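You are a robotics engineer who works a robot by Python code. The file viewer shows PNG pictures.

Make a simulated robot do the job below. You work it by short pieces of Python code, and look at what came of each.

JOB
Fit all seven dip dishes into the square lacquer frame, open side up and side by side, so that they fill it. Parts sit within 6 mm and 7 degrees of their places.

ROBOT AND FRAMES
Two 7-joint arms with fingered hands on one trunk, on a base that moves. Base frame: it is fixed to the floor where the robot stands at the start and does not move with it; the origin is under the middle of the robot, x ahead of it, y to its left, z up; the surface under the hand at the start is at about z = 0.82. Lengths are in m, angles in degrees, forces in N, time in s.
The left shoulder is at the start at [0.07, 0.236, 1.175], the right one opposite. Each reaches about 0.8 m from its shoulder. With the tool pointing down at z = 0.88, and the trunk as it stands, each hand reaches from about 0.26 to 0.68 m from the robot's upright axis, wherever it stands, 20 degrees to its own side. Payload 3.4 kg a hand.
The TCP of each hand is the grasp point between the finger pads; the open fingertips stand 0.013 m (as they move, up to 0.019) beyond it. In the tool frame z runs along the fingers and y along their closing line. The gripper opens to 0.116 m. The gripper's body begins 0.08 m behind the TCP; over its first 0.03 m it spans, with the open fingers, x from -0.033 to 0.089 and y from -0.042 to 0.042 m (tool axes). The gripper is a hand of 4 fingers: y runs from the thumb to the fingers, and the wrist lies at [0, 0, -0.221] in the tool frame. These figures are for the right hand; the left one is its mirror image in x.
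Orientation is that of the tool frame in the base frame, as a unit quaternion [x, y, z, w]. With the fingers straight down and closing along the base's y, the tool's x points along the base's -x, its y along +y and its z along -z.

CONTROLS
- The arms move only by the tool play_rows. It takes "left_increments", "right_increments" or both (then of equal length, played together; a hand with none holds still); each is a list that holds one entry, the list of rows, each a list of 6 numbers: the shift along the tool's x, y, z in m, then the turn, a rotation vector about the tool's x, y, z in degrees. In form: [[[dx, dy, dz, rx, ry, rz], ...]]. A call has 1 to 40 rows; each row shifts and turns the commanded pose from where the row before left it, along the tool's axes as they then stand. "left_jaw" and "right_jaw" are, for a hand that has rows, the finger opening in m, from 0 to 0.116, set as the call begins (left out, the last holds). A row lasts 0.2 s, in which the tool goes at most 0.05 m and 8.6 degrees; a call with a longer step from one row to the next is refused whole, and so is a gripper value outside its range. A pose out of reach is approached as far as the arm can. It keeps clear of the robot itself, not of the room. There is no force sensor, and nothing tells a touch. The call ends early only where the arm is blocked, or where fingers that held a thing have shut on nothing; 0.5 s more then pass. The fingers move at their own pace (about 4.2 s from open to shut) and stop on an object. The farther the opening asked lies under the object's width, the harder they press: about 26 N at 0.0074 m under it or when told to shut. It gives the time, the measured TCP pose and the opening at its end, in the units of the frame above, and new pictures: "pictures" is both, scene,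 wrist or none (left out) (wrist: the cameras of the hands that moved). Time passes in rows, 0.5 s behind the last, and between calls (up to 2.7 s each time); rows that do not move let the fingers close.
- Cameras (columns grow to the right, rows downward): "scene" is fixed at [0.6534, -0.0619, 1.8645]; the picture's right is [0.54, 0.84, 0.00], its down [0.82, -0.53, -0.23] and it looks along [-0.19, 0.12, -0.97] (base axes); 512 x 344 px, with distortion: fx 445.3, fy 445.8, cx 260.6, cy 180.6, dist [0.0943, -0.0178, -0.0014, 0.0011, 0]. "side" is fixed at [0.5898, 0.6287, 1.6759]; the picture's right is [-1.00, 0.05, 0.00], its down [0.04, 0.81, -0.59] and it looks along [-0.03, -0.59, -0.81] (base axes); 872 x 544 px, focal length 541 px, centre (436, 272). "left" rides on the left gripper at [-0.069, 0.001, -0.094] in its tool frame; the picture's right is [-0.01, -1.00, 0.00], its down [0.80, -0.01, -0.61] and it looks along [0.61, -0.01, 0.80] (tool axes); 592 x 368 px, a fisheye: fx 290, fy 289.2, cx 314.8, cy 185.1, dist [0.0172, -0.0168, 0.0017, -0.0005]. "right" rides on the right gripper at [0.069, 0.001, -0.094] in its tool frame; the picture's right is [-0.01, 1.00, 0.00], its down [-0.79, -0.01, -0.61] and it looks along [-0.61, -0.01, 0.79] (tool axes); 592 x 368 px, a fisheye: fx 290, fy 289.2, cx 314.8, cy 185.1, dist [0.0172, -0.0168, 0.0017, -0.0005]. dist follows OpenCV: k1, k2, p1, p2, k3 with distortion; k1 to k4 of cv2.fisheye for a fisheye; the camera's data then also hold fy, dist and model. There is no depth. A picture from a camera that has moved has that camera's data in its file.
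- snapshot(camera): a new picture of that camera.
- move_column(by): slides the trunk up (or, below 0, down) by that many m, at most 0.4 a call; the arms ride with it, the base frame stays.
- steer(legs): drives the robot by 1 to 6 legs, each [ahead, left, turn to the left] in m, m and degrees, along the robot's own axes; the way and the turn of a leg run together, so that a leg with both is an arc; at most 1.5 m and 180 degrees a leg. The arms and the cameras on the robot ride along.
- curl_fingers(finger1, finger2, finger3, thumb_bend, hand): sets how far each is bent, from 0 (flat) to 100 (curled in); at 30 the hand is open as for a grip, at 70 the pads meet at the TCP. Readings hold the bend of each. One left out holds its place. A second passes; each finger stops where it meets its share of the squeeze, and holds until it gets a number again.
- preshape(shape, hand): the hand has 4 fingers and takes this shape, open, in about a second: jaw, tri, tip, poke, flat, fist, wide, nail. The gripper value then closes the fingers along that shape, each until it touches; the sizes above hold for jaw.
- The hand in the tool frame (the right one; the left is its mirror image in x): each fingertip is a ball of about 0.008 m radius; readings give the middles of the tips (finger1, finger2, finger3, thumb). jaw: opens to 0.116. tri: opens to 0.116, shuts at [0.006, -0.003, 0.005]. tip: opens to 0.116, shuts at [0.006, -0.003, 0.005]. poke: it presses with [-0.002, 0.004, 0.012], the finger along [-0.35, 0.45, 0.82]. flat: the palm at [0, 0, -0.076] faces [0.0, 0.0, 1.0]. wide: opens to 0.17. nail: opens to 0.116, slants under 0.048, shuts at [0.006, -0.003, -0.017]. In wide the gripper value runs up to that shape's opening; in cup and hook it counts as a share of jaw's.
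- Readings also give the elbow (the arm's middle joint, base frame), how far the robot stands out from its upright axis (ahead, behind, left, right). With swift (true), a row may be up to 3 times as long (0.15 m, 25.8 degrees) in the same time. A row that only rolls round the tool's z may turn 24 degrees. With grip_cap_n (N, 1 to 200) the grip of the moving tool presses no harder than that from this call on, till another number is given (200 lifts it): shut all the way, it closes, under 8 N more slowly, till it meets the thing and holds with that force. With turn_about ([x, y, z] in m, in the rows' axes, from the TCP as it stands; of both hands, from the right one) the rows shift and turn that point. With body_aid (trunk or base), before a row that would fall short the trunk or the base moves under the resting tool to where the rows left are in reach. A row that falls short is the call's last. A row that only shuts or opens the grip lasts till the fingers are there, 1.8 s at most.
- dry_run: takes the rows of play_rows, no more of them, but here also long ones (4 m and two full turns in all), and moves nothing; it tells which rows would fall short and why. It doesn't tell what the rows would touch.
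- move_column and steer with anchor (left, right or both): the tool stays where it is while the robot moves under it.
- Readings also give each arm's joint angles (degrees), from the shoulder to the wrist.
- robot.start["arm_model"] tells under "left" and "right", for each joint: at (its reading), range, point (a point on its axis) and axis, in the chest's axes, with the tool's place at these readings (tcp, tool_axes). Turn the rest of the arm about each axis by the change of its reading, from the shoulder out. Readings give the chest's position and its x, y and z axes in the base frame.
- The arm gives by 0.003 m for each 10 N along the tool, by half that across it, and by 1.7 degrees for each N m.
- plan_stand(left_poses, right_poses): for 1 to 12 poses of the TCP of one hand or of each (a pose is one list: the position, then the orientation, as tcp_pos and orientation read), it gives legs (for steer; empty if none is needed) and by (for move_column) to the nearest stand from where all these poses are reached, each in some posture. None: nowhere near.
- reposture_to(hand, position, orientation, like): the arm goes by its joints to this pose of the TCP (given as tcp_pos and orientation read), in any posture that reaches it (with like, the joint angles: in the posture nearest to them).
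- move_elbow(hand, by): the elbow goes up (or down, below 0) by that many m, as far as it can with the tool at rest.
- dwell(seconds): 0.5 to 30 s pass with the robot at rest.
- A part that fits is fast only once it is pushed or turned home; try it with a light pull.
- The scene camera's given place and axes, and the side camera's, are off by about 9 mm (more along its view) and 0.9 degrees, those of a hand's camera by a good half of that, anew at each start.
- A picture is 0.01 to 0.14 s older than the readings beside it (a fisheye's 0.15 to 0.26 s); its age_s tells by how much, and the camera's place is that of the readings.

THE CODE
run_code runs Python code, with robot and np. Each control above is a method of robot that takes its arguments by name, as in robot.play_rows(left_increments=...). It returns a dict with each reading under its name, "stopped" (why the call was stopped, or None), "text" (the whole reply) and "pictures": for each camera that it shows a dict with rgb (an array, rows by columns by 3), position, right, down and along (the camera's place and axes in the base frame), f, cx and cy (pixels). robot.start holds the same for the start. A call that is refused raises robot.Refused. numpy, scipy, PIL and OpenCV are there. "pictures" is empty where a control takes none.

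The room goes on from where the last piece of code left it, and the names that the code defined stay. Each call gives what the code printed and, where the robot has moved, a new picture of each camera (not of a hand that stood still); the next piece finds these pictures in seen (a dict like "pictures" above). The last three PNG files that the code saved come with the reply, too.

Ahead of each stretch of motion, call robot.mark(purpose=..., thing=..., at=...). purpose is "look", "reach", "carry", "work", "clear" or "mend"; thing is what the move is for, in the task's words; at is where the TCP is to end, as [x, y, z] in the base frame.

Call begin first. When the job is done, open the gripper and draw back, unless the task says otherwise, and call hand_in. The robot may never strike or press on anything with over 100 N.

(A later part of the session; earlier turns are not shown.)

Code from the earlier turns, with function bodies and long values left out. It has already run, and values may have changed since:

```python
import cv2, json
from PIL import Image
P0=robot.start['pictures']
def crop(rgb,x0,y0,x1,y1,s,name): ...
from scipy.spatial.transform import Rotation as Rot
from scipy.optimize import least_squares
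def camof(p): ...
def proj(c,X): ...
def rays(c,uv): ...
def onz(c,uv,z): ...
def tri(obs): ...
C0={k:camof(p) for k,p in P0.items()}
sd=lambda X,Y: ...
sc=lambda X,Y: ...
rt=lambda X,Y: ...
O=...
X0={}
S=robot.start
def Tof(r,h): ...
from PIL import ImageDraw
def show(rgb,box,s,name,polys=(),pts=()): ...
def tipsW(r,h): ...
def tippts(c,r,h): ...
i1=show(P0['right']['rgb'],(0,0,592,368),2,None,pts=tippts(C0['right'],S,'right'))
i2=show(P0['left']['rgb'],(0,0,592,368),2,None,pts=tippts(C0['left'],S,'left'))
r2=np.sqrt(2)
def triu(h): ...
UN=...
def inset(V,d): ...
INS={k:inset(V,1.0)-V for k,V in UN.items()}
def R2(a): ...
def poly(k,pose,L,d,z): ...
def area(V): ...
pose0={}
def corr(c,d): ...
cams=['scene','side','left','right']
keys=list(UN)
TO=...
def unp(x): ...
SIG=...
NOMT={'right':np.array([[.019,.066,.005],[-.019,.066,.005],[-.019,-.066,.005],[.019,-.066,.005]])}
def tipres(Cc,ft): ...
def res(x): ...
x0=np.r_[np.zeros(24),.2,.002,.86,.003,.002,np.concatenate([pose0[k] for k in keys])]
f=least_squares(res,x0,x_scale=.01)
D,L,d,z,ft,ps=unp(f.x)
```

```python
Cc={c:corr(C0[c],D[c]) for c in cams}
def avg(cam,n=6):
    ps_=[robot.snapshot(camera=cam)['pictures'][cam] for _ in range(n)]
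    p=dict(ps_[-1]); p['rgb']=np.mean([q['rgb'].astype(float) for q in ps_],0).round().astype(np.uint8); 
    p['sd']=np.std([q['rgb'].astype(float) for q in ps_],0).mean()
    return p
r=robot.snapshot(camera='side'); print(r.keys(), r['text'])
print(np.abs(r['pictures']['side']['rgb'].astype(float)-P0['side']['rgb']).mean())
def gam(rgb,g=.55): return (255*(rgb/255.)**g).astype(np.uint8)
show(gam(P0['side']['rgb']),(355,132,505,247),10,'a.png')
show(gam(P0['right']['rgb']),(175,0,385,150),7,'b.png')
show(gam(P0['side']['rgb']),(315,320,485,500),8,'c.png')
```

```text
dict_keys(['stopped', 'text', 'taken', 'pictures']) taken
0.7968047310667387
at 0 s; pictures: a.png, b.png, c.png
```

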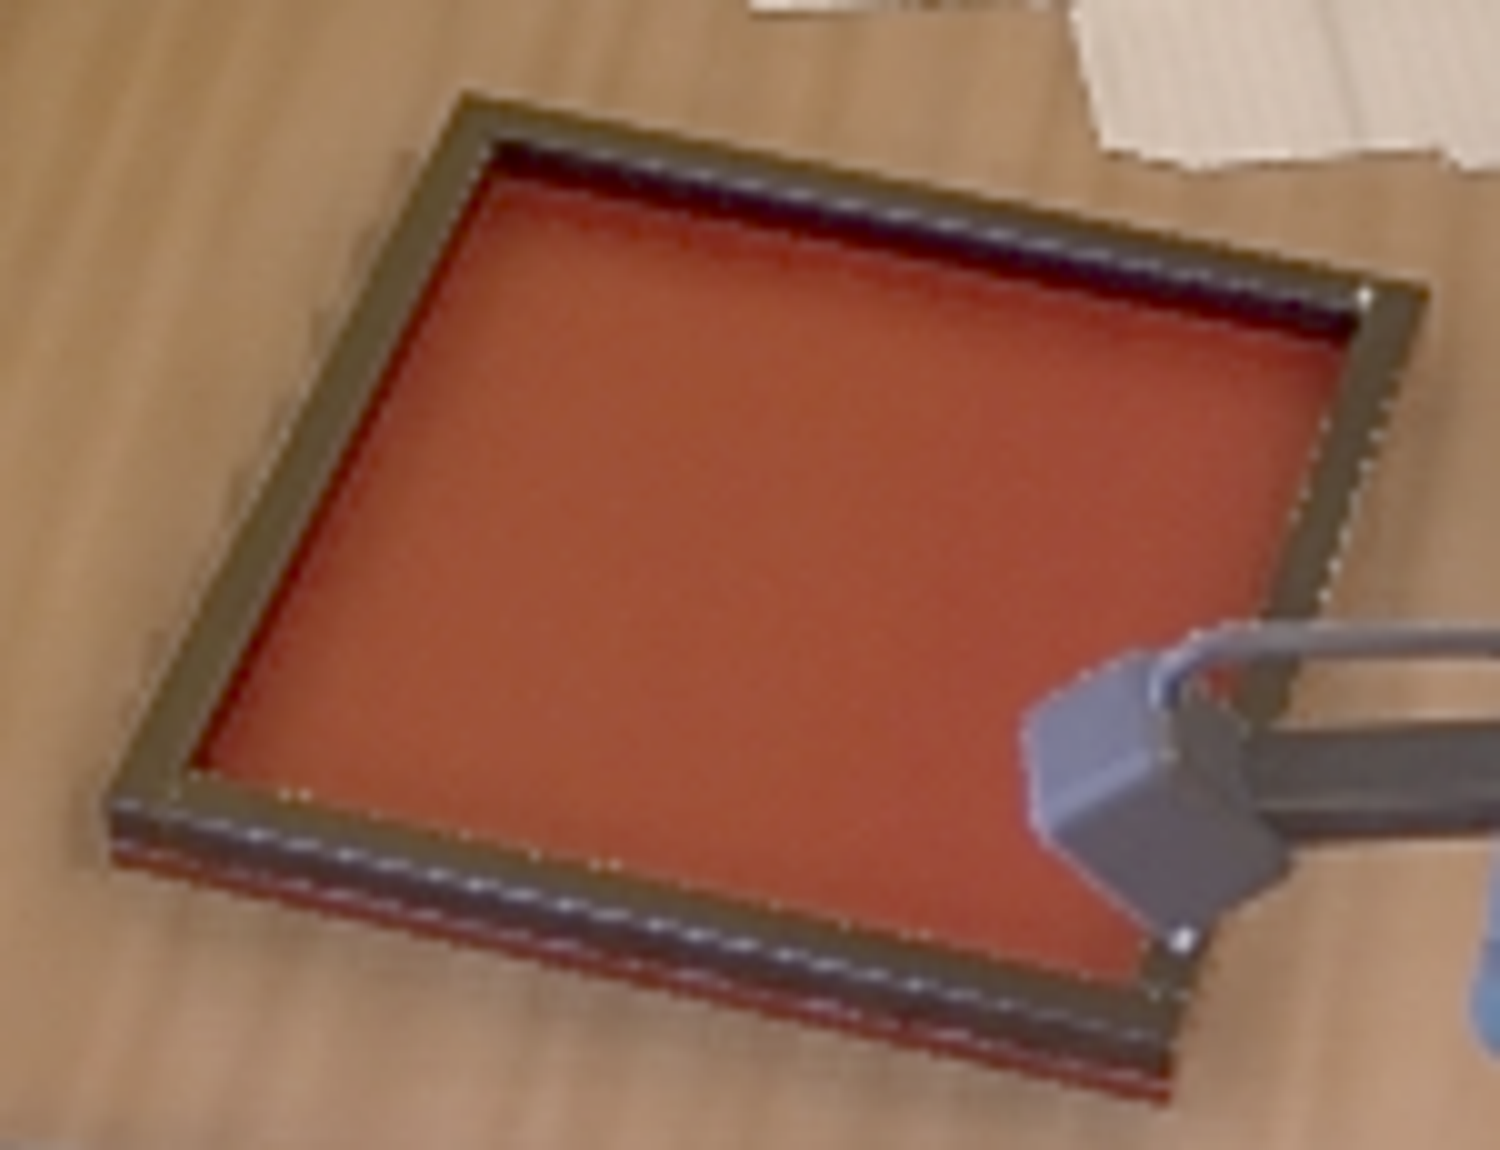

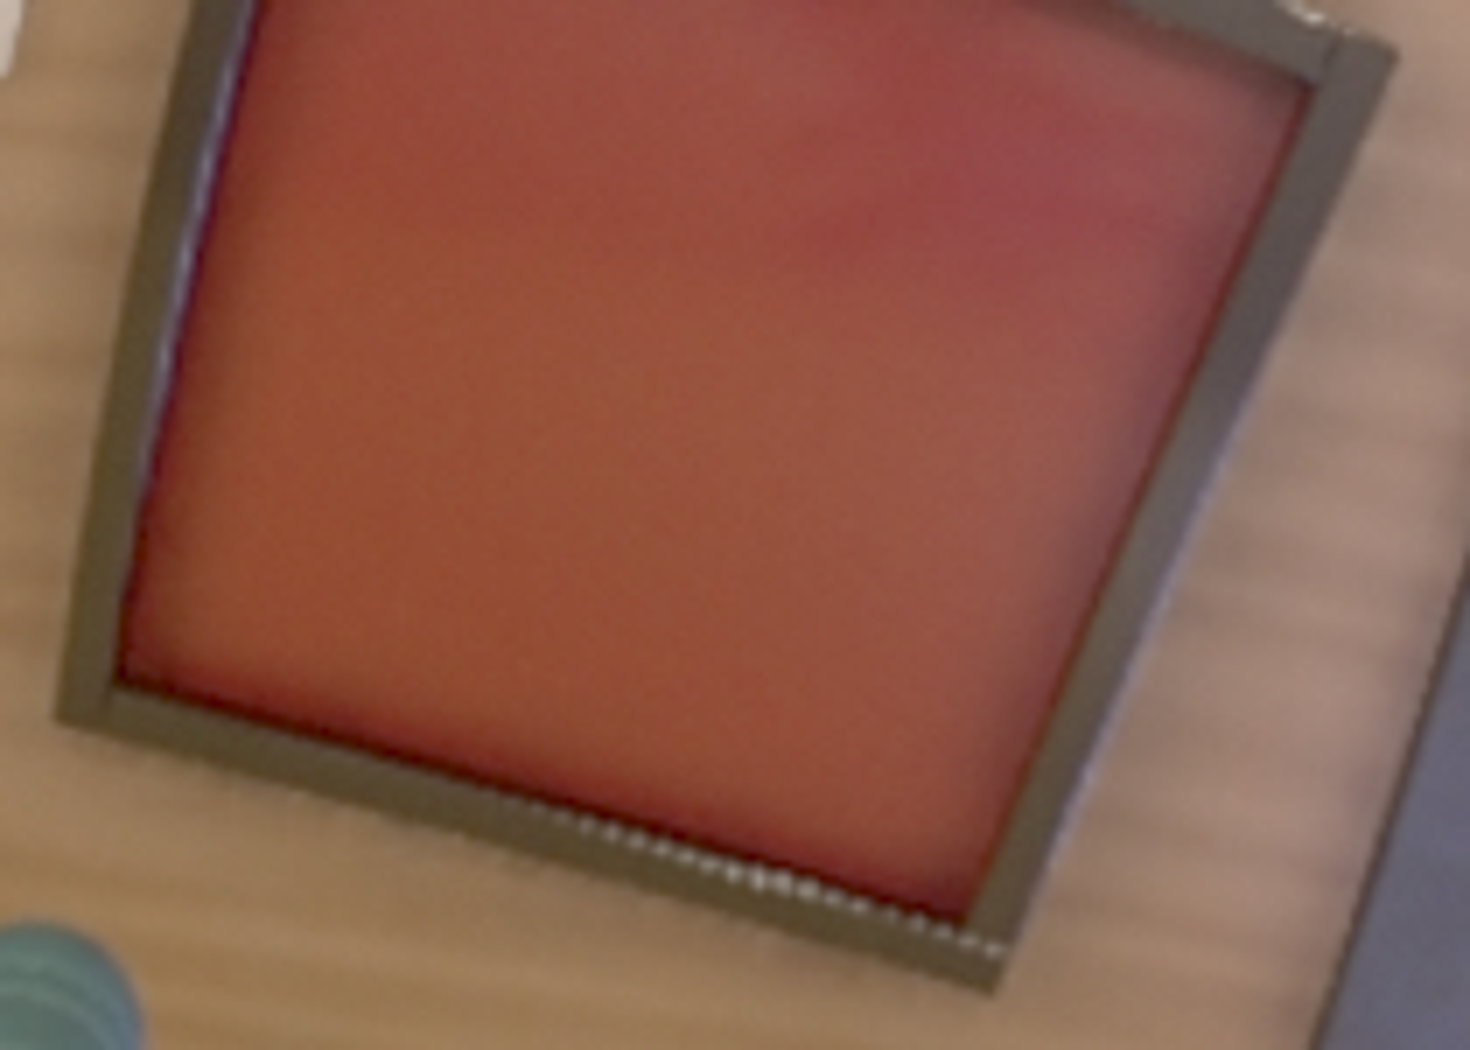

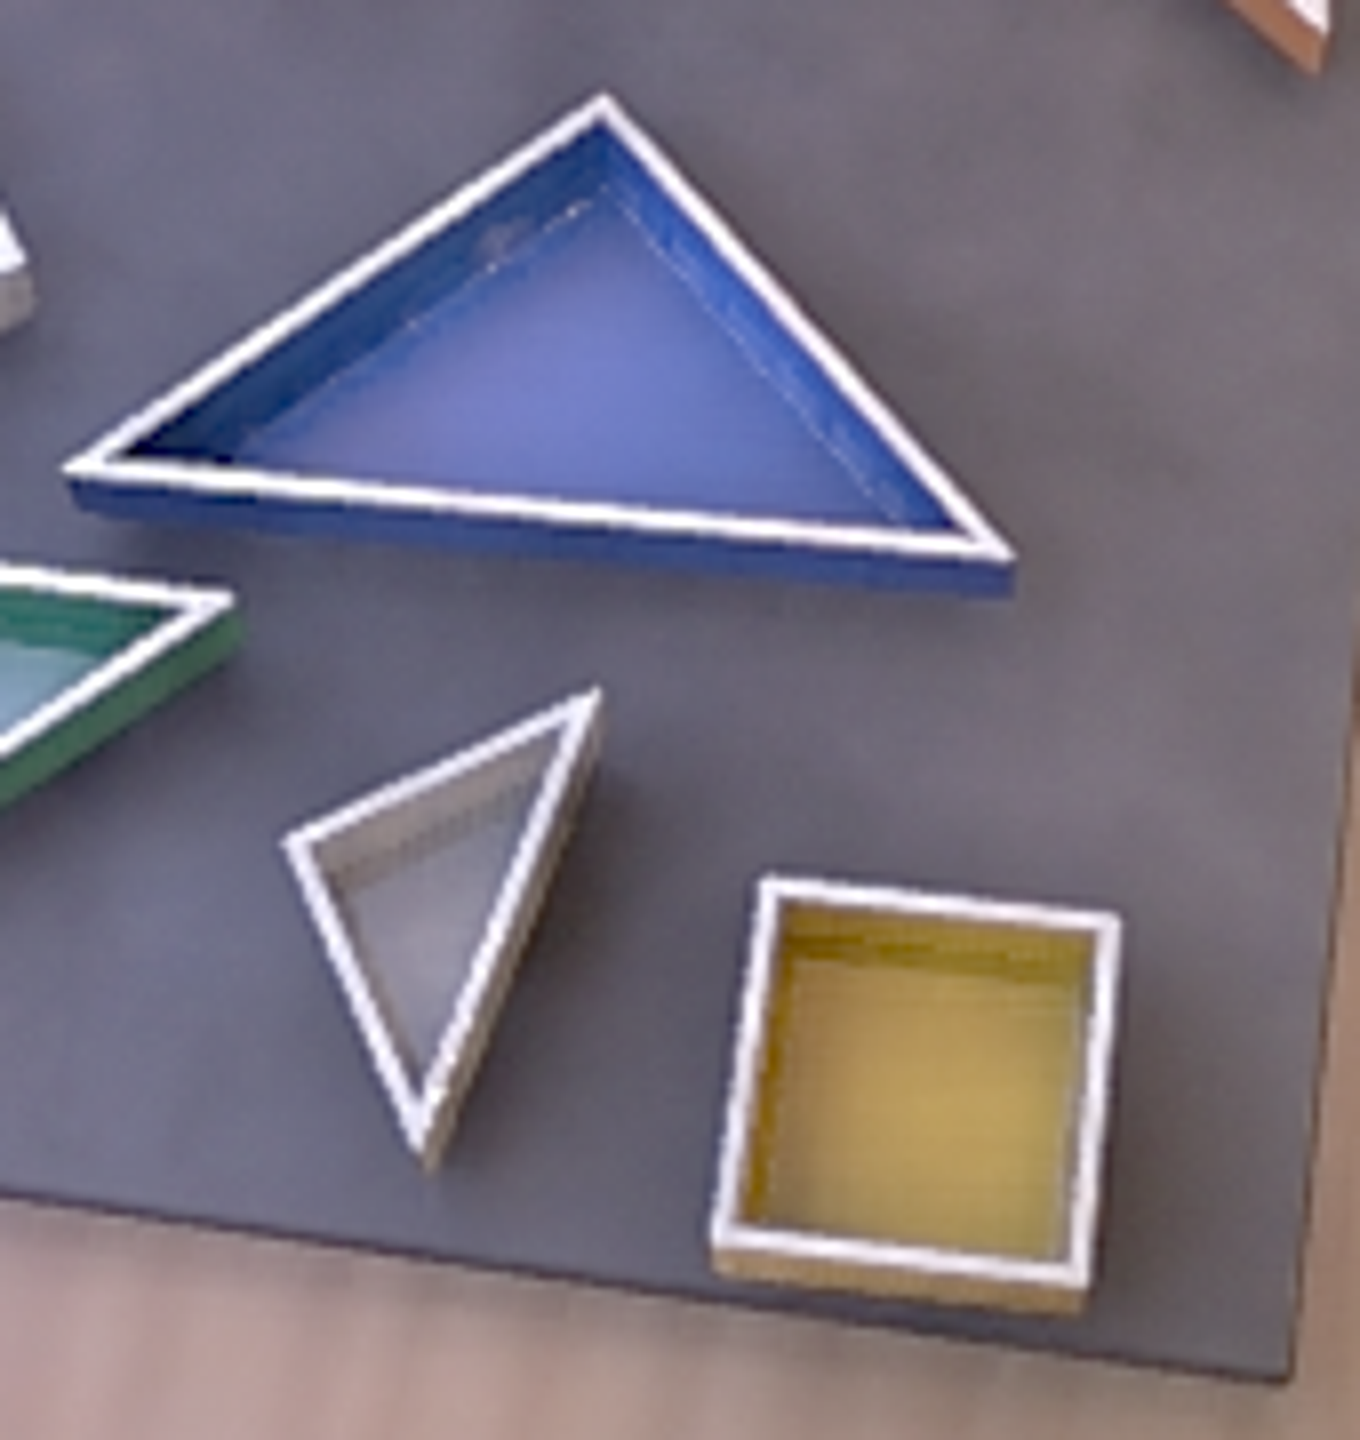

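```python
from scipy.ndimage import map_coordinates, gaussian_filter1d
s10=lambda X,Y:np.array([355+X/10,132+Y/10]); r7=lambda X,Y:np.array([175+X/7,Y/7]); l6=lambda X,Y:np.array([370+X/6,Y/6]); s8=lambda X,Y:np.array([315+X/8,320+Y/8])
FS=np.array([[1,-1],[1,1],[-1,1],[-1,-1]])/2
FO=[('side','o','t',0,s10(467,90)),('side','o','t',1,s10(103,803)),('side','o','t',2,s10(1172,1040)),('side','o','t',3,s10(1432,290)),
('side','i','t',0,s10(497,140)),('side','i','t',1,s10(188,770)),('side','i','t',2,s10(1132,985)),('side','i','t',3,s10(1362,310)),
('side','i','f',0,s10(497,175)),('side','i','f',3,s10(1357,345)),('side','o','f',1,s10(108,843)),('side','o','f',2,s10(1170,1082)),('side','o','b',1,s10(112,866)),('side','o','b',2,s10(1168,1105)),
('right','o','t',0,r7(52,720)),('right','o','t',1,r7(995,997)),('right','o','t',2,r7(1400,55)),('right','i','t',0,r7(113,688)),('right','i','t',1,r7(965,928)),('right','i','t',2,r7(1315,88)),
('left','i','t',2,l6(897,310)),('left','o','t',3,l6(1243,688)),('left','i','t',3,l6(1240,632)),('left','o','b',2,l6(805,318)),
('scene','o','t',1,sc(522,852)),('scene','i','t',1,sc(497,828))]
BO=[('side','B',2,s8(1012,598)),('side','B',1,s8(75,508)),('side','Q',2,s8(1083,1314)),('side','P',2,s8(1320,75)),('side','A',2,sd(762,766)),('side','A',1,sd(343,715)),
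('right','A',2,rt(905,236)),('right','B',2,rt(1120,261)),('right','B',0,rt(951,360)),('right','P',0,rt(738,115)),('right','Q',0,rt(1163,343)),('right','Q',3,rt(1202,256)),('left','P',2,l6(83,188))]
for i,uv in enumerate([l6(714,152),l6(343,33),l6(97,197),l6(499,291)]): O[f'P{i}']['left']=uv
O['M1']['left']=l6(611,449)
def fcorner(F,io,lev,i):
    s=F[3] if io=='i' else F[4]; z={'t':F[5],'f':F[6],'b':F[7]}[lev]
    return np.r_[R2(F[2])@(FS[i]*s)+F[:2],z]
def white(rgb): return (rgb.min(2)/255.)**2.2
def ridge(W,c,V,hw=4,step=3.0,margin=.012,wall=.003,minc=.08):
    """V: rim centre-line polygon (n,3). returns list of (edge,uv,width px)"""
    out=[];n=len(V);H_,W_=W.shape
    for i in range(n):
        a,b=V[i],V[(i+1)%n];Ln=np.linalg.norm(b-a)
        if Ln<2.2*margin: continue
        px=np.linalg.norm(np.diff(proj(c,np.linspace(a,b,10)),axis=0),axis=1).sum()
        ts=np.linspace(margin/Ln,1-margin/Ln,int(np.clip(px/step,4,24)))
        X=a+ts[:,None]*(b-a);u=proj(c,X);t=proj(c,X+1e-4*(b-a))-u;t/=np.linalg.norm(t,axis=1)[:,None];nn=np.c_[-t[:,1],t[:,0]]
        for Xi,ui,ti,ni in zip(X,u,t,nn):
            wp=wall*c['fx']/np.linalg.norm(Xi-c['t']); h=hw+wp
            s=np.arange(-h,h+.01,.2); q=ui+s[:,None]*ni
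            if q.min()<1 or q[:,0].max()>W_-2 or q[:,1].max()>H_-2: continue
            pr=np.mean([map_coordinates(W,(q+e*ti)[:,::-1].T,order=1) for e in(-1,0,1)],0)
            j=np.argmax(gaussian_filter1d(pr,max(wp,1)/.2/3))
            if j<4 or j>len(s)-5: continue
            m=int((wp/2+2.5)/.2); lo=pr[max(0,j-m):j].min(); hi=pr[j:j+m].min(); pk=pr[j]
            if pk-max(lo,hi)<minc or pk<1.35*max(lo,hi): continue
            l=j
            while l>0 and pr[l]>(pk+lo)/2:l-=1
            r_=j
            while r_<len(s)-1 and pr[r_]>(pk+hi)/2:r_+=1
            if l==0 or r_==len(s)-1: continue
            sl=s[l]+.2*((pk+lo)/2-pr[l])/(pr[l+1]-pr[l]); sr=s[r_]-.2*((pk+hi)/2-pr[r_])/(pr[r_-1]-pr[r_])
            if sr-sl>wp*1.8+2: continue
            out.append((i,ui+ni*(sl+sr)/2,sr-sl,wp))
    return out
def lineres(c,V,E,UV):
    v=rays(c,UV); a=V[E]-c['t']; b=V[(E+1)%len(V)]-c['t']; n=np.cross(a,b); n/=np.linalg.norm(n,axis=1)[:,None]
    return np.sum(n*v,1)*c['fx']
RO={}
for c in cams:
    W=white(P0[c]['rgb'])
    for k in keys:
        o=ridge(W,Cc[c],poly(k,ps[k],L,d+.0015,z),hw=2.5)
        if len(o)>5: RO[c,k]=(np.array([q[0] for q in o]),np.array([q[1] for q in o])); print(c,k,len(o),np.median([q[2] for q in o]).round(2),np.median([q[3] for q in o]).round(2))
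def res2(x):
    D,L,d,z,ft,ps=unp(x); F=x[50:58]; dc,zb=x[58:60]; M=x[60:65]
    Cc={c:corr(C0[c],D[c]) for c in cams}; r=[D[c]/SIG[c] for c in cams]
    for k in keys:
        V=poly(k,ps[k],L,d,z)
        for i in range(len(V)):
            for c,uv in O[f'{k}{i}'].items(): r.append((proj(Cc[c],V[i])[0]-(uv-.5))/1.0)
    for (c,k),(E,UV) in RO.items(): r.append(lineres(Cc[c],poly(k,ps[k],L,dc,z),E,UV)/.35)
    for c,io,lev,i,uv in FO: r.append((proj(Cc[c],fcorner(F,io,lev,i))[0]-(uv-.5))/.5)
    for c,k,i,uv in BO: r.append((proj(Cc[c],poly(k,ps[k],L,d,zb)[i])[0]-(uv-.5))/.7)
    for i in range(4):
        X=np.r_[R2(M[2])@(np.array([[1,-1],[-1,-1],[-1,1],[1,1]][i])*M[3:5]/2)+M[:2],zb]
        for c,uv in O[f'M{i}'].items(): r.append((proj(Cc[c],X)[0]-(uv-.5))/.8)
    r+=tipres(Cc,ft); r.append((ft-[.002,.001])/.003)
    return np.concatenate(r)
x0=np.r_[f.x,.55,-.19,-.3,.2,.23,.85,.84,.83,.003,.835,.65,.18,-.19,.35,.43]
f2=least_squares(res2,x0,x_scale=.01,loss='soft_l1',f_scale=2); D,L,d,z,ft,ps=unp(f2.x); F=f2.x[50:58]; dc,zb=f2.x[58:60]; M=f2.x[60:65]
print(f2.cost*2,len(f2.fun))
for c in cams: print(c,D[c][:3],np.degrees(D[c][3:]))
print('L,d,z,ft',L,d,z,ft,'dc,zb',dc,zb,'\nF',F,np.degrees(F[2]),'M',M)
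for k in keys: print(k,ps[k][:2],np.degrees(ps[k][2]))
sg=np.sqrt(np.diag(np.linalg.inv(f2.jac.T@f2.jac)));print(sg[24:32],sg[50:60])
Cc={c:corr(C0[c],D[c]) for c in cams}
print({ck:np.round(np.sqrt(np.mean(lineres(Cc[ck[0]],poly(ck[1],ps[ck[1]],L,dc,z),*v)**2)),2) for ck,v in RO.items()})
```

```text
scene A 63 1.84 1.32
scene B 62 1.85 1.28
scene G 47 1.87 1.25
scene S 32 2.05 1.29
scene T 29 2.07 1.25
scene Q 36 1.94 1.23
scene P 43 1.87 1.32
side A 67 1.64 1.64
side B 72 1.82 1.79
side G 61 1.89 1.81
side S 38 1.8 1.72
side T 45 2.02 1.88
side Q 56 2.09 1.92
side P 48 1.63 1.67
left P 69 2.35 2.09
right A 69 2.15 1.82
right B 62 1.88 1.53
right G 27 1.86 1.35
right T 22 1.91 1.37
right Q 25 1.9 1.36
right P 61 2.18 1.94
172.242989893484 1316
scene [-0.0011  0.0036  0.0074] [-0.1019 -0.3466  0.6841]
side [-0.0016 -0.0003  0.0118] [-0.4243 -0.3049  0.0201]
left [ 0.003   0.0001 -0.0076] [ 0.5491 -0.1666  0.0818]
right [-0.0028 -0.0023 -0.012 ] [-0.2283  0.3117 -0.7502]
L,d,z,ft 0.19947042450571725 0.0013433075397209701 0.8588927160657899 [0.0001 0.0002] dc,zb 0.002761089787684901 0.8370719166837046 
F [ 0.5577 -0.2001 -0.344   0.1998  0.2257  0.8429  0.8325  0.8243] -19.712206907814025 M [ 0.6544  0.1787 -0.1935  0.343   0.4237]
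A [0.6676 0.0601] 168.87195139640247
B [0.6592 0.2236] 171.40345839589082
G [0.7909 0.2892] -145.8092077728787
S [0.8005 0.183 ] 71.42903347766294
T [0.6819 0.3305] -110.91389864196049
Q [0.5915 0.3709] -9.311479534244318
P [0.5115 0.079 ] 84.69882823131464
[0.0007 0.0001 0.0023 0.0004 0.0021 0.0006 0.0005 0.0025] [0.0008 0.0007 0.0026 0.0007 0.0007 0.0025 0.0026 0.0026 0.0001 0.0024]
{('scene', 'A'): np.float64(0.03), ('scene', 'B'): np.float64(0.05), ('scene', 'G'): np.float64(0.05), ('scene', 'S'): np.float64(0.07), ('scene', 'T'): np.float64(0.14), ('scene', 'Q'): np.float64(0.04), ('scene', 'P'): np.float64(0.06), ('side', 'A'): np.float64(0.06), ('side', 'B'): np.float64(0.04), ('side', 'G'): np.float64(0.06), ('side', 'S'): np.float64(0.03), ('side', 'T'): np.float64(0.08), ('side', 'Q'): np.float64(0.09), ('side', 'P'): np.float64(0.05), ('left', 'P'): np.float64(0.07), ('right', 'A'): np.float64(0.07), ('right', 'B'): np.float64(0.06), ('right', 'G'): np.float64(0.07), ('right', 'T'): np.float64(0.12), ('right', 'Q'): np.float64(0.06), ('right', 'P'): np.float64(0.04)}
at 0 s; pictures: none, as the robot has not moved
```

```python
X,e=tri([(Cc['side'],np.array([597,422.5])),(Cc['scene'],np.array([230.2,139.8])),(Cc['left'],np.array([347,111]))]);print('estop',X,e)
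zt=X[2]-.01
print(onz(Cc['side'],[[556,325],[575,316],[660,313],[553,400],[558,435],[580,458],[610,464],[690,461],[715,445],[724,420]],zt))
print(onz(Cc['scene'],[[251,130],[243,112],[215,75],[195,67],[118,120],[125,140],[142,170]],zt))
print('edge',onz(Cc['side'],[[541,540],[556,330],[580,42],[400,28],[175,540],[285,285]],0.828))
show(gam(P0['side']['rgb']),(520,240,800,544),4,'a.png')
show(gam(P0['left']['rgb']),(0,0,592,368),2.5,'b.png')
show(gam(P0['side']['rgb'],.45),(380,0,720,140),4,'c.png')
def Rdown(yaw): # yaw: direction of tool y relative to base +y, degrees
    return (Rot.from_euler('z',yaw,degrees=True)*Rot.from_quat([0,1,0,0])).as_matrix()
def pq(p,yaw): return [float(v) for v in list(p)+list(Rot.from_matrix(Rdown(yaw)).as_quat())]
poses=[pq([*ps[k][:2],.86],0) for k in keys]+[pq([*fcorner(F,'i','t',i)[:2]*.75+F[:2]*.25,.86],0) for i in range(4)]
for h in('left','right'):
    r=robot.plan_stand(**{h+'_poses':poses}); print(h,r['text'])
```

```text
estop [0.1371 0.1221 0.2519] [np.float64(0.8386424437706606), np.float64(0.633237139243849), np.float64(1.173083951024523)]
[[ 0.1919 -0.188   0.2419]
 [ 0.1281 -0.2164  0.2419]
 [-0.1346 -0.213   0.2419]
 [ 0.2435  0.049   0.2419]
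 [ 0.2476  0.1472  0.2419]
 [ 0.2016  0.2103  0.2419]
 [ 0.1275  0.2295  0.2419]
 [-0.0809  0.2328  0.2419]
 [-0.16    0.1954  0.2419]
 [-0.2082  0.13    0.2419]]
[[ 0.1466  0.2091  0.2419]
 [ 0.0686  0.223   0.2419]
 [-0.1204  0.2145  0.2419]
 [-0.1919  0.1667  0.2419]
 [-0.1649 -0.1933  0.2419]
 [-0.0812 -0.2109  0.2419]
 [ 0.0551 -0.2163  0.2419]]
edge [[ 0.4401  0.4895  0.828 ]
 [ 0.3579  0.1551  0.828 ]
 [ 0.1282 -0.7416  0.828 ]
 [ 0.6224 -0.8414  0.828 ]
 [ 0.9556  0.4628  0.828 ]
 [ 0.8494  0.0316  0.828 ]]
left legs: [[0.075, 0.225, 0.0], [0.0, 0.0, -90.0]]
by: 0.0
right legs: [[0.075, 0.15, 0.0], [0.0, 0.0, 60.0]]
by: 0.1
at 0 s; pictures: scene, side, a.png, b.png, c.png
```

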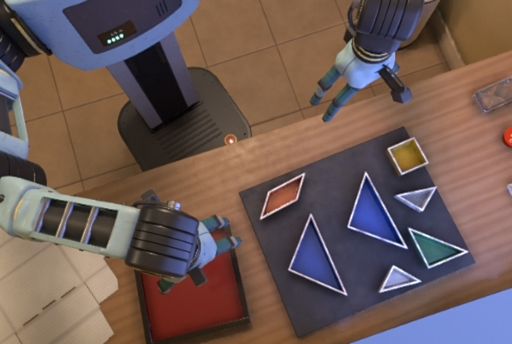

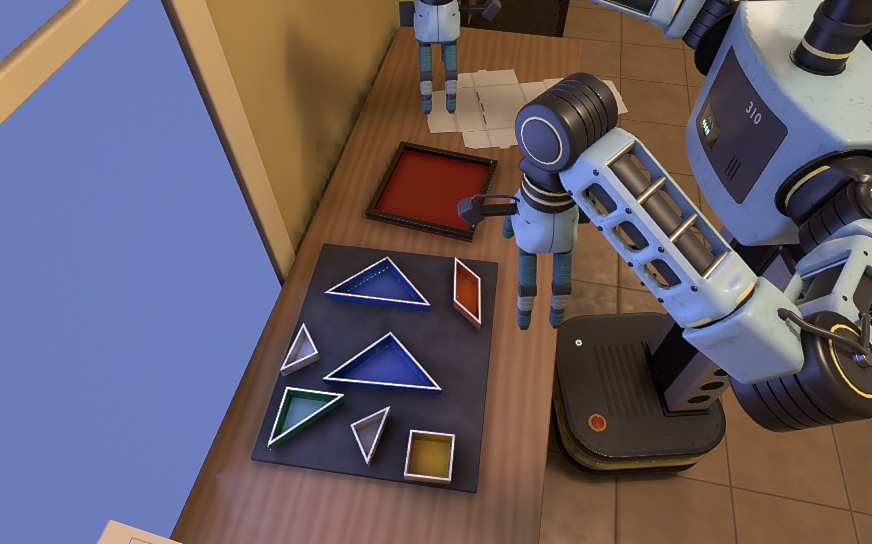

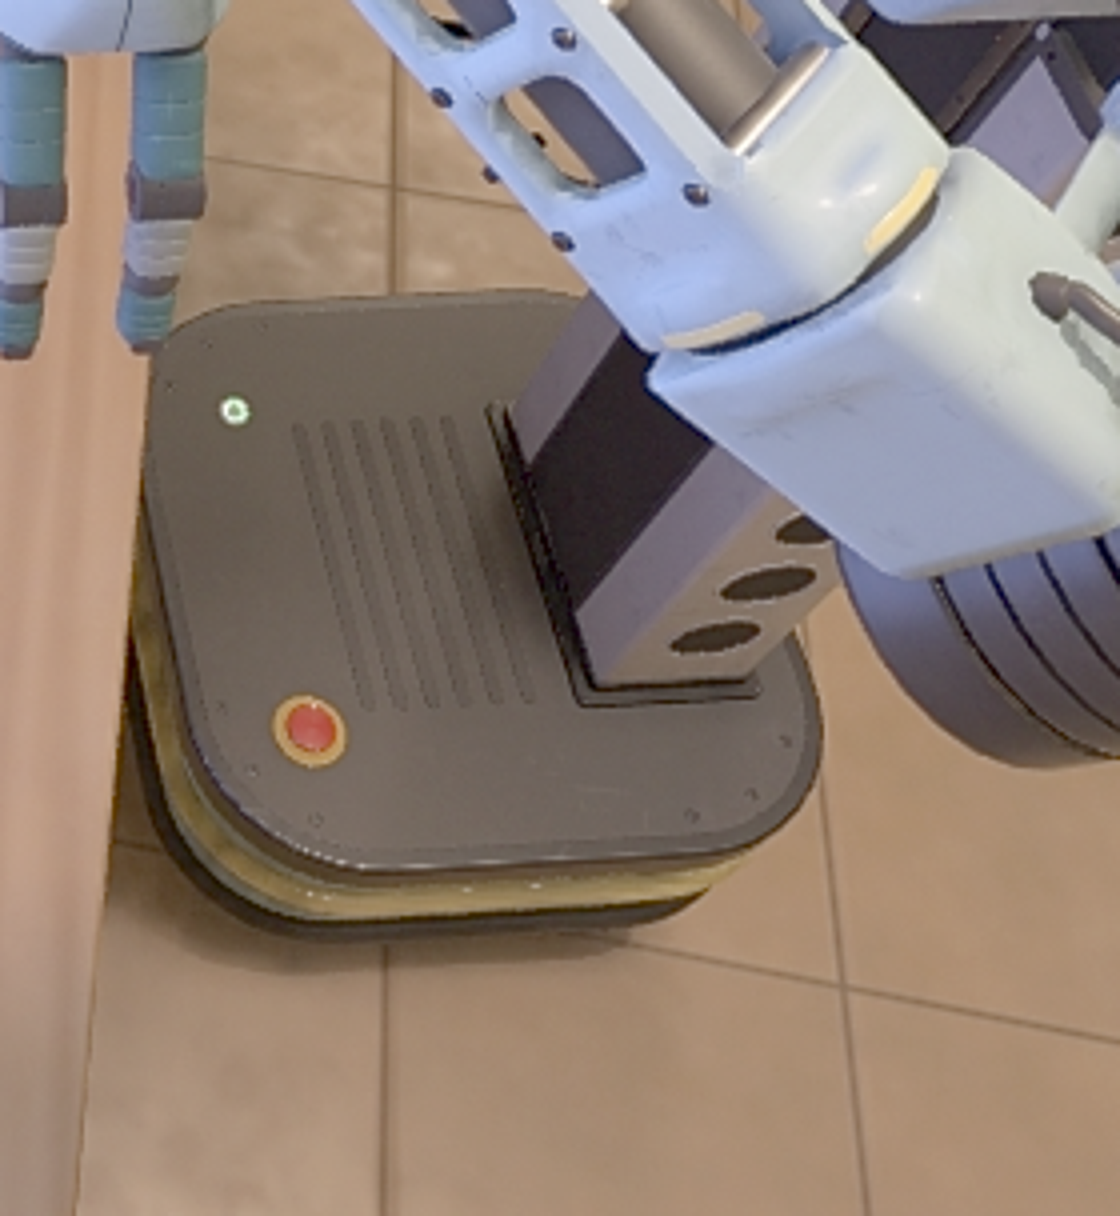

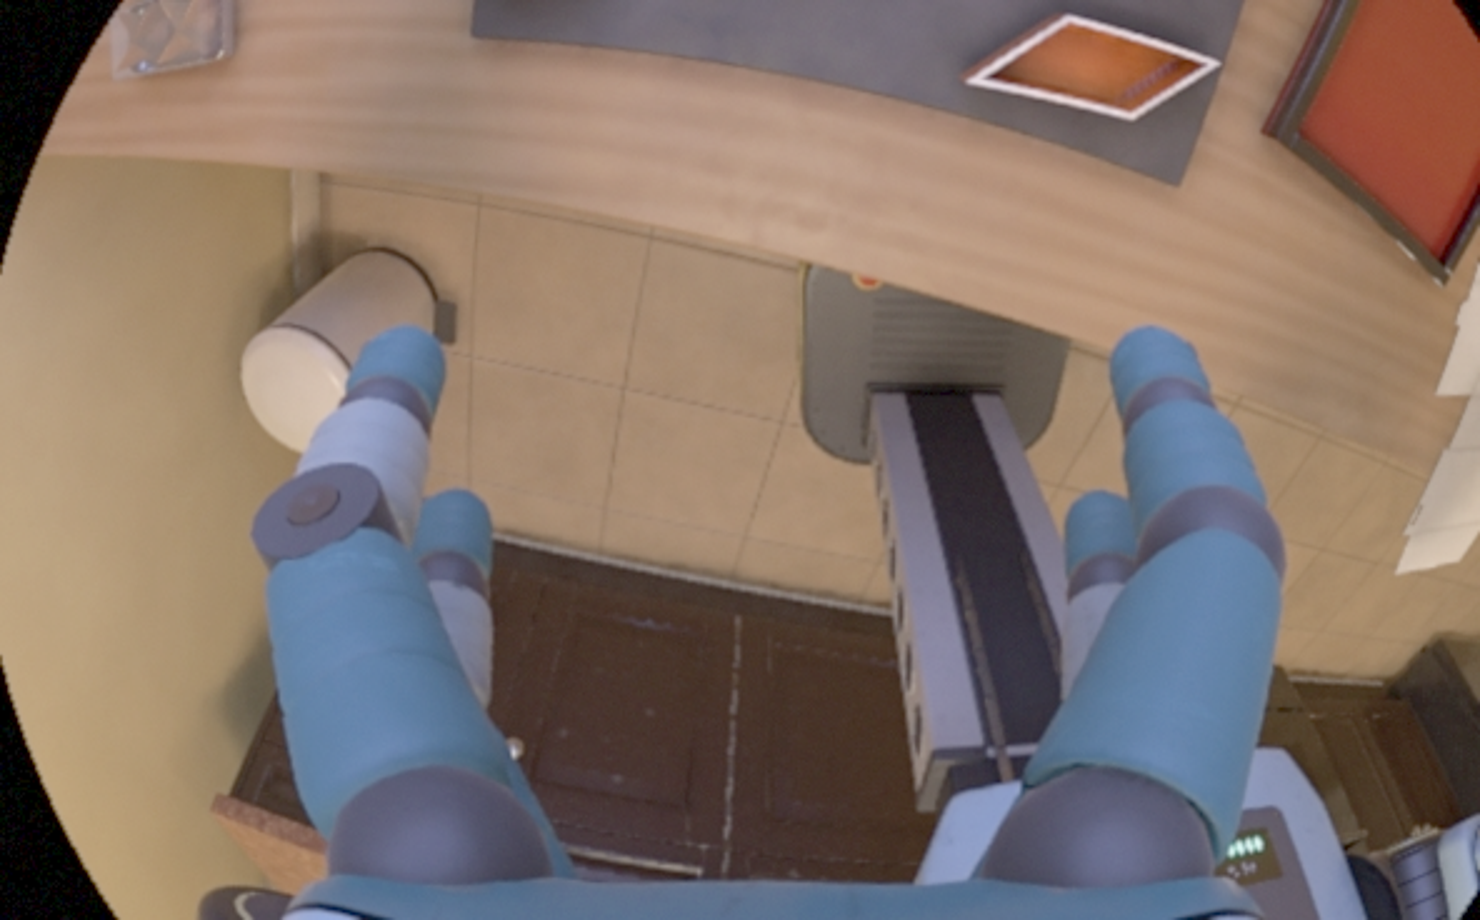

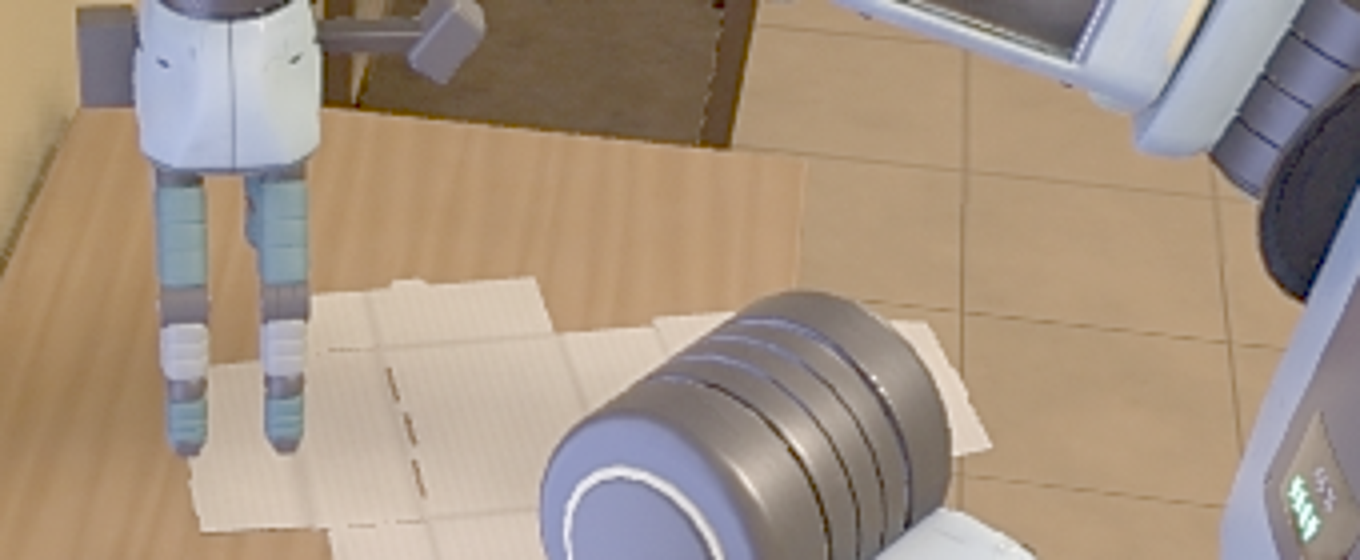

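```python
AM=S['arm_model']['right']; AP=np.array(AM['point']);AX=np.array(AM['axis']);AX/=np.linalg.norm(AX,axis=1)[:,None];AT=np.array(AM['at']);RG=np.array(AM['range'])
def fk(q):
    R=np.eye(3);t=np.zeros(3);el=None
    Rs=Rot.from_rotvec(AX*np.radians(np.array(q)-AT)[:,None]).as_matrix()
    for i in range(7):
        if i==3: el=R@AP[3]+t
        t=t+R@(AP[i]-Rs[i]@AP[i]);R=R@Rs[i]
    return R@np.array(AM['tcp'])+t,R@np.array(AM['tool_axes']).T,el
print(np.linalg.norm(AP[3]-AP[1]),np.linalg.norm(AP[5]-AP[3]))
def ik(p,R,st,q0,w7=0):
    Rb=Rot.from_euler('z',st[2],degrees=True).as_matrix();pc=Rb.T@(np.array(p)-[st[0],st[1],1.175+st[3]]);Rc=Rb.T@R
    mid=RG.mean(1);hf=(RG[:,1]-RG[:,0])/2
    def r(q):
        a,B,_=fk(q);e=((q-mid)/hf)**3*.02;e[6]*=w7
        return np.r_[(a-pc)*10,Rot.from_matrix(Rc.T@B).as_rotvec()*2,e]
    lo=RG[:,0].copy();hi=RG[:,1].copy()
    if not w7: lo[6]=-999;hi[6]=999
    s=least_squares(r,np.clip(q0,lo+1,hi-1),bounds=(lo,hi),max_nfev=60)
    return s.x,np.linalg.norm(s.fun[:6]),Rb@fk(s.x)[2]+[st[0],st[1],1.175+st[3]]
nT=np.array([np.cos(np.radians(14.3)),-np.sin(np.radians(14.3))]);tT=np.array([-nT[1],nT[0]])
pts={k:[*ps[k][:2],.855] for k in keys}
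for i in range(4): pts['F%d'%i]=[*(fcorner(F,'i','t',i)[:2]*.75+F[:2]*.25),.855]
for hd,dep,tl,col in[(60,0.0,0.2,0),(50,-.01,.23,0),(70,0.02,0.16,0)]:
    b=dep*nT+tl*tT;st=[b[0],b[1],hd,col];sh=b+R2(np.radians(hd))@[.066,-.237];print('stand',st,sh)
    for k,p in pts.items():
        q,e,el=ik(p,Rdown(0),st,np.array([60,60,-50,70,-80,90,100.]));print('  ',k,np.round(np.linalg.norm(p[:2]-sh),3),q.round(0),round(e,3),el)
for dep in(.85,.9,.95,1.0):
    print(dep,robot.plan_stand(right_poses=[pq([*(dep*nT+.2*tT),.93],0)])['text'])
print('floor',onz(Cc['left'],[[128,72],[126,105],[200,214],[350,243],[182,128]],0)@np.array([[*nT,0],[*tT,0]]).T)
```

```text
0.2749763262537341 0.30485486710892445
stand [np.float64(0.049399802544548586), np.float64(0.1938031462813739), 60, 0] [0.2876 0.1325]
   A 0.387 [ 31. 123. -80. 105. -65.  44. 124.] 0.0 [ 0.4698 -0.0415  1.2849]
   B 0.383 [ 13. 107. -45. 106. -81.  57. 154.] 0.0 [0.5224 0.004  1.2376]
   G 0.527 [ 70.  71. -81.  56. -90.  78. 134.] 0.0 [0.5586 0.1023 1.1398]
   S 0.515 [ 49.  85. -64.  62. -86.  75. 125.] 0.0 [0.5441 0.0365 1.1523]
   T 0.441 [ 62.  79. -75.  89. -95.  77. 160.] 0.0 [0.552  0.0635 1.1453]
   Q 0.386 [ 65.  77. -79. 105. -99.  78. 178.] 0.0 [0.5545 0.0755 1.142 ]
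   P 0.23 [ 26. 139. -86. 140. -91.  28. 154.] 0.001 [ 0.4223 -0.0381  1.3433]
   F0 0.532 [  75.  134. -126.   53.  -49.   62.   56.] 0.0 [ 0.3877 -0.1217  1.2039]
   F1 0.465 [-12. 119. -98.  81.  28.  43.  34.] 0.0 [0.5156 0.0226 1.2824]
   F2 0.327 [-22. 132. -99. 119.  64.  32.  -7.] 0.0 [0.5082 0.0697 1.3266]
   F3 0.416 [ -31.  106. -118.   96.   78.   59.  -21.] 0.0 [0.529  0.0114 1.2263]
stand [np.float64(0.04711961561216218), np.float64(0.2253436083508074), 50, 0] [0.2711 0.1236]
   A 0.402 [ 26. 113. -65. 101. -72.  52. 127.] 0.0 [ 0.4547 -0.0644  1.2556]
   B 0.401 [ 41.  88. -57. 101. -95.  75. 153.] 0.0 [ 0.5021 -0.0244  1.1586]
   G 0.546 [ 76.  56. -87.  46. -90.  79. 130.] 0.0 [0.5431 0.1217 1.1351]
   S 0.533 [ 70.  71. -82.  53. -89.  78. 122.] 0.0 [0.5335 0.0499 1.1393]
   T 0.46 [ 74.  67. -86.  83. -95.  78. 157.] 0.0 [0.5382 0.0692 1.1398]
   Q 0.405 [ 75.  65. -89. 100. -98.  79. 175.] 0.0 [0.5396 0.0771 1.1388]
   P 0.244 [ 36. 129. -82. 138. -94.  43. 152.] 0.0 [ 0.3907 -0.0904  1.2991]
   F0 0.535 [ -19.  103. -106.   52.   41.   60.   22.] 0.0 [ 0.4822 -0.0492  1.2085]
   F1 0.473 [  5. 119. -86.  79. -13.  42.  62.] 0.0 [ 0.46   -0.0437  1.284 ]
   F2 0.332 [ -7. 137. -91. 118.  23.  20.  27.] 0.0 [0.4442 0.005  1.3527]
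   F3 0.415 [ -23.  118. -109.   97.   61.   47.  -12.] 0.0 [ 0.4869 -0.0148  1.2742]
stand [np.float64(0.05890015666377625), np.float64(0.15010253677064425), 70, 0] [0.3042 0.1311]
   A 0.37 [ 20. 131. -86. 109. -47.  32. 115.] 0.0 [0.4981 0.0055 1.3238]
   B 0.367 [ 29. 114. -65. 110. -78.  52. 157.] 0.0 [0.5373 0.012  1.2588]
   G 0.512 [ 53.  84. -67.  63. -87.  76. 139.] 0.0 [0.5744 0.0877 1.1501]
   S 0.499 [  9. 103. -48.  69. -61.  60. 125.] 0.0 [0.5638 0.0507 1.2158]
   T 0.427 [ 14.  91. -32.  93. -90.  72. 163.] 0.0 [0.5702 0.0626 1.1695]
   Q 0.374 [ 46.  86. -62. 108. -98.  76. 182.] 0.0 [0.5728 0.0769 1.1546]
   P 0.214 [  8. 144. -88. 144. -90.   9. 162.] 0.001 [0.4694 0.0423 1.376 ]
   F0 0.521 [  66.  140. -140.   59.  -29.   54.   48.] 0.0 [ 0.4175 -0.1122  1.2338]
   F1 0.451 [ -21.  115. -108.   86.   54.   49.   18.] 0.0 [0.5561 0.0655 1.2631]
   F2 0.314 [ -27.  125. -107.  122.   78.   41.  -17.] 0.0 [0.5471 0.1001 1.2999]
   F3 0.408 [  40.  147. -147.  100.   -6.   29.   30.] 0.13 [ 0.4012 -0.0757  1.3278]
0.85 legs: None
by: None
0.9 legs: None
by: None
0.95 legs: None
by: None
1.0 legs: None
by: None
floor [[-0.0065  1.1817]
 [-0.1888  1.2001]
 [-0.8363  0.7567]
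 [-0.838  -0.2059]
 [-0.2641  0.8658]]
at 0 s; pictures: scene, side
```

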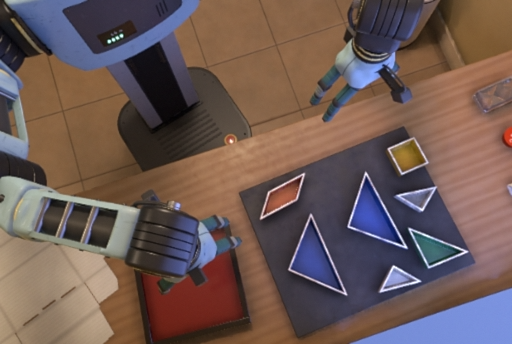

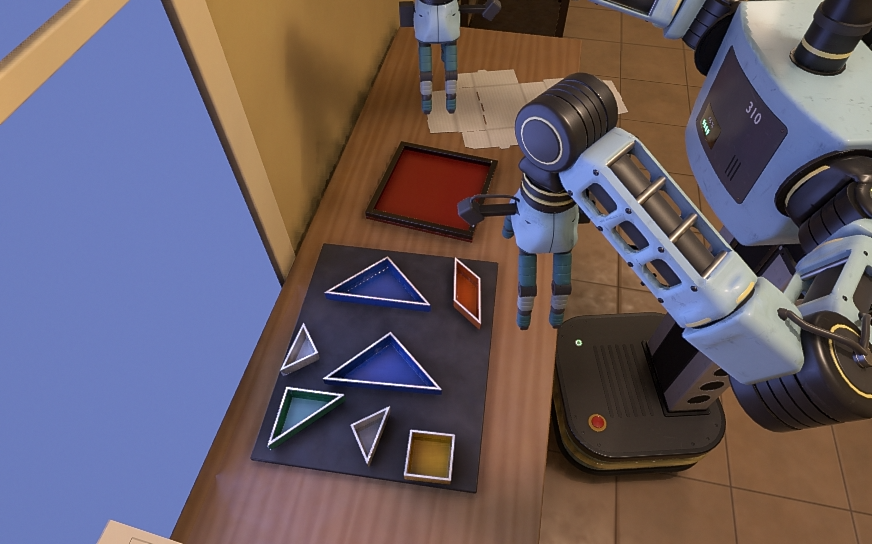

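```python
import time
seenst=set()
for dep in(.74,.77,.79,.81,.83):
    for tl in(-.1,.1,.3,.5):
        r=robot.plan_stand(right_poses=[pq([*(dep*nT+tl*tT),.93],0)])
        lg=r.get('legs')
        if lg:
            a=np.array(lg).sum(0); seenst.add((round(float(a[:2]@nT),3),float(a[2]),tuple(a[:2].round(3).tolist())))
        print(dep,tl,lg,r.get('by'))
print(sorted(seenst))
def swiv(p,R,st,sw,q0):
    Rb=Rot.from_euler('z',st[2],degrees=True).as_matrix();pc=Rb.T@(np.array(p)-[st[0],st[1],1.175+st[3]]);Rc=Rb.T@R
    w=pc-Rc[:,2]*.2214;s=AP[1];u=w-s;Dd=np.linalg.norm(u);u/=Dd
    if Dd>.578: return None
    a=(.275**2-.305**2+Dd**2)/(2*Dd);rr=np.sqrt(.275**2-a*a)
    dn=np.array([0,0,-1.]);dn-=u*(dn@u);dn/=np.linalg.norm(dn);out=np.cross(dn,u)
    el=s+a*u+rr*(dn*np.cos(np.radians(sw))+out*np.sin(np.radians(sw)))
    def r(q):
        a,B,e=fk(q);return np.r_[(a-pc)*10,Rot.from_matrix(Rc.T@B).as_rotvec()*2,(e-el)*3]
    return least_squares(r,q0,method='lm').x
for hd,dep,tl,col in[(45,0.0,0.265,0.04)]:
    b=dep*nT+tl*tT;st=[b[0],b[1],hd,col];sh=b+R2(np.radians(hd))@[.066,-.237];print('stand',st,sh)
    for k,p in pts.items():
        print(k,np.round(np.linalg.norm(p[:2]-sh),3),end=' ');q=np.array([20,40,-40,70,-20,100,100.])
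        for sw in(20,50,80):
            q=swiv(p,Rdown(0),st,sw,q)
            if q is None:break
            print(q.round(0),end=' ')
        print()
```

```text
0.74 -0.1 [[0.0, -0.15, 0.0], [0.0, 0.0, 60.0]] 0.0
0.74 0.1 [[0.075, 0.15, 0.0], [0.0, 0.0, 60.0]] 0.0
0.74 0.3 [[0.075, 0.15, 0.0], [0.0, 0.0, 60.0]] 0.0
0.74 0.5 [[0.15, 0.45, 0.0], [0.0, 0.0, 60.0]] 0.0
0.77 -0.1 [[0.0, -0.15, 0.0], [0.0, 0.0, 60.0]] 0.0
0.77 0.1 [[0.075, 0.15, 0.0], [0.0, 0.0, 60.0]] 0.0
0.77 0.3 [[0.075, 0.15, 0.0], [0.0, 0.0, 60.0]] 0.0
0.77 0.5 [[0.15, 0.45, 0.0], [0.0, 0.0, 60.0]] 0.0
0.79 -0.1 [[0.0, -0.15, 0.0], [0.0, 0.0, 60.0]] 0.0
0.79 0.1 [[0.075, 0.15, 0.0], [0.0, 0.0, 60.0]] 0.0
0.79 0.3 [[0.075, 0.15, 0.0], [0.0, 0.0, 60.0]] 0.0
0.79 0.5 [[0.15, 0.45, 0.0], [0.0, 0.0, 60.0]] 0.0
0.81 -0.1 [[0.0, -0.15, 0.0], [0.0, 0.0, 60.0]] 0.0
0.81 0.1 [[0.075, 0.15, 0.0], [0.0, 0.0, 60.0]] 0.0
0.81 0.3 [[0.075, 0.15, 0.0], [0.0, 0.0, 60.0]] 0.0
0.81 0.5 [[0.15, 0.45, 0.0], [0.0, 0.0, 60.0]] 0.0
0.83 -0.1 [[0.0, -0.15, 0.0], [0.0, 0.0, 60.0]] 0.0
0.83 0.1 None None
0.83 0.3 None None
0.83 0.5 None None
[(0.034, 60.0, (0.15, 0.45)), (0.036, 60.0, (0.075, 0.15)), (0.037, 60.0, (0.0, -0.15))]
stand [np.float64(0.06545473837152688), np.float64(0.25678916882282043), 45, 0.04] [0.2797 0.1359]
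A 0.395 [ 177.  155. -133.   99. -159.  114.   95.] [ 157.  138. -140.   99. -132.  102.  113.] [ 133.  119. -139.   99. -111.   84.  125.] 
B 0.389 [   7.   23.   21.  101. -159.  115.  119.] [  -0.   47.    7.  101. -132.  102.  138.] [   3.   71.  -13.  101. -111.   84.  150.] 
G 0.534 [  45.   30.    1.   48. -160.   97.  114.] [  48.   42.  -28.   48. -132.   90.  124.] [  62.   51.  -65.   48. -105.   80.  129.] 
S 0.523 [  35.   37.   14.   54. -160.   99.  104.] [  35.   51.  -12.   54. -132.   92.  114.] [  48.   63.  -50.   54. -105.   81.  120.] 
T 0.447 [  24.   23.    3.   84. -160.  110.  129.] [  28.   43.  -20.   84. -132.   99.  145.] [  49.   60.  -59.   84. -109.   83.  155.] 
Q 0.39 [  16.   18.   -4.  100. -159.  115.  143.] [  23.   42.  -26.  100. -132.  102.  162.] [  50.   59.  -65.  100. -111.   84.  173.] 
P 0.239 [ 157.  180. -129.  135. -160.  118.   96.] [ 136.  161. -134.  135. -137.  104.  120.] [ 112.  141. -131.  135. -121.   84.  137.] 
F0 0.539 [-203.  129.  274.  404. -161.   95.  404.] [-221.  129.  261.  404. -132.   89.  412.] [-240.  126.  248.  404. -104.   80.  417.] 
F1 0.474 [ 169.  143. -105.   75. -160.  107.   64.] [ 146.  137. -114.   75. -132.   97.   79.] [ 121.  129. -118.   75. -107.   82.   87.] 
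F2 0.334 [ 162.  173.  -97.  114. -159.  118.   62.] [ 136.  167. -107.  114. -133.  104.   83.] [ 110.  158. -114.  114. -114.   84.   96.] 
F3 0.423 [-204.  162.  -77.   91.   21. -112.  220.] [-227.  165.  -91.   91.   48. -101.  238.] [-250.  162. -104.   91.   70.  -83.  248.]
at 0 s; pictures: scene, side
```

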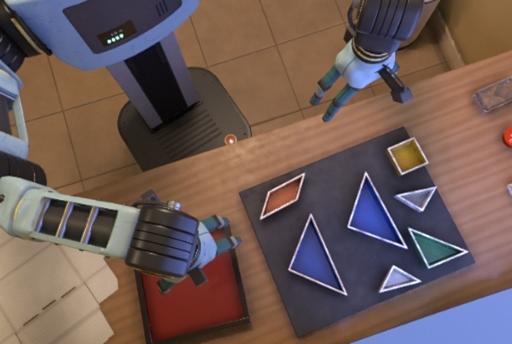

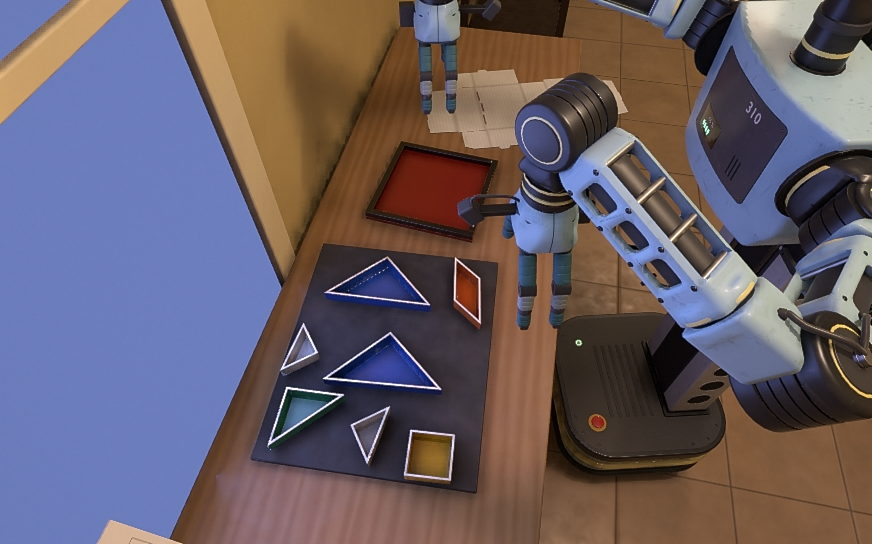

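```python
def leg(cur,tgt):
    th=np.radians(tgt[2]-cur[2]);dsp=R2(-np.radians(cur[2]))@(np.array(tgt[:2])-cur[:2])
    v=R2(-th/2)@dsp/np.sinc(th/2/np.pi);return [float(v[0]),float(v[1]),float(np.degrees(th))]
b1=-.04*nT+.12*tT; b2=-.002*nT+.243*tT
e=b2+R2(np.radians(50))@[.555,-.13]
robot.mark(purpose='reach',thing='dip dishes',at=[float(e[0]),float(e[1]),1.148])
r=robot.steer(legs=[leg(np.array([0,0,0.]),[*b1,25])]);print(r['stopped'],r['robot x, y, heading'],b1)
if r['stopped'] is None:
    r=robot.steer(legs=[leg(np.array(r['robot x, y, heading']),[*b2,50])]);print(b2)
print(r['text']); last=r
```

```text
None [-0.0094, 0.1289, 24.9] [-0.0091  0.1262]
[0.0581 0.236 ]
clock: 4.2
left_tcp_pos: [0.1726, 0.7454, 1.1381]
left_orientation: [-0.42, 0.908, -0.001, -0.001]
left_width: 0.1157
left_shape: jaw
left_bend: [30.0, 30.0, 30.0, 30.0]
left_fingertips: [[-0.0188, 0.0657, 0.0043], [0.0193, 0.0657, 0.0048], [0.0185, -0.0663, 0.0056], [-0.0188, -0.066, 0.0051]]
left_joint angles: [103.2, 51.0, -73.7, 95.7, -78.1, 115.3, -41.4]
left_elbow: [-0.1009, 0.7046, 1.2257]
right_tcp_pos: [0.5204, 0.5729, 1.1485]
right_orientation: [-0.418, 0.908, 0.0, -0.001]
right_width: 0.1158
right_shape: jaw
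right_bend: [30.0, 30.0, 30.0, 30.0]
right_fingertips: [[0.0191, 0.0658, 0.0047], [-0.0188, 0.0666, 0.0047], [-0.0186, -0.0659, 0.0056], [0.0186, -0.065, 0.0051]]
right_joint angles: [102.5, 18.6, -71.4, 59.6, -91.0, 115.3, 132.9]
right_elbow: [0.5031, 0.2911, 1.2418]
trunk travel left (down, up): [-0.682, 0.258]
robot x, y, heading: [0.0625, 0.2353, 49.9]
stands out: [0.606, 0.263, 0.504, 0.37]
chest position: [0.0633, 0.2388, 1.1744]
chest axes: [[0.6485, 0.7612, -0.004], [-0.7612, 0.6485, -0.0013], [0.0016, 0.0038, 1.0]]
at 4 s; pictures: scene, right, left, side
```

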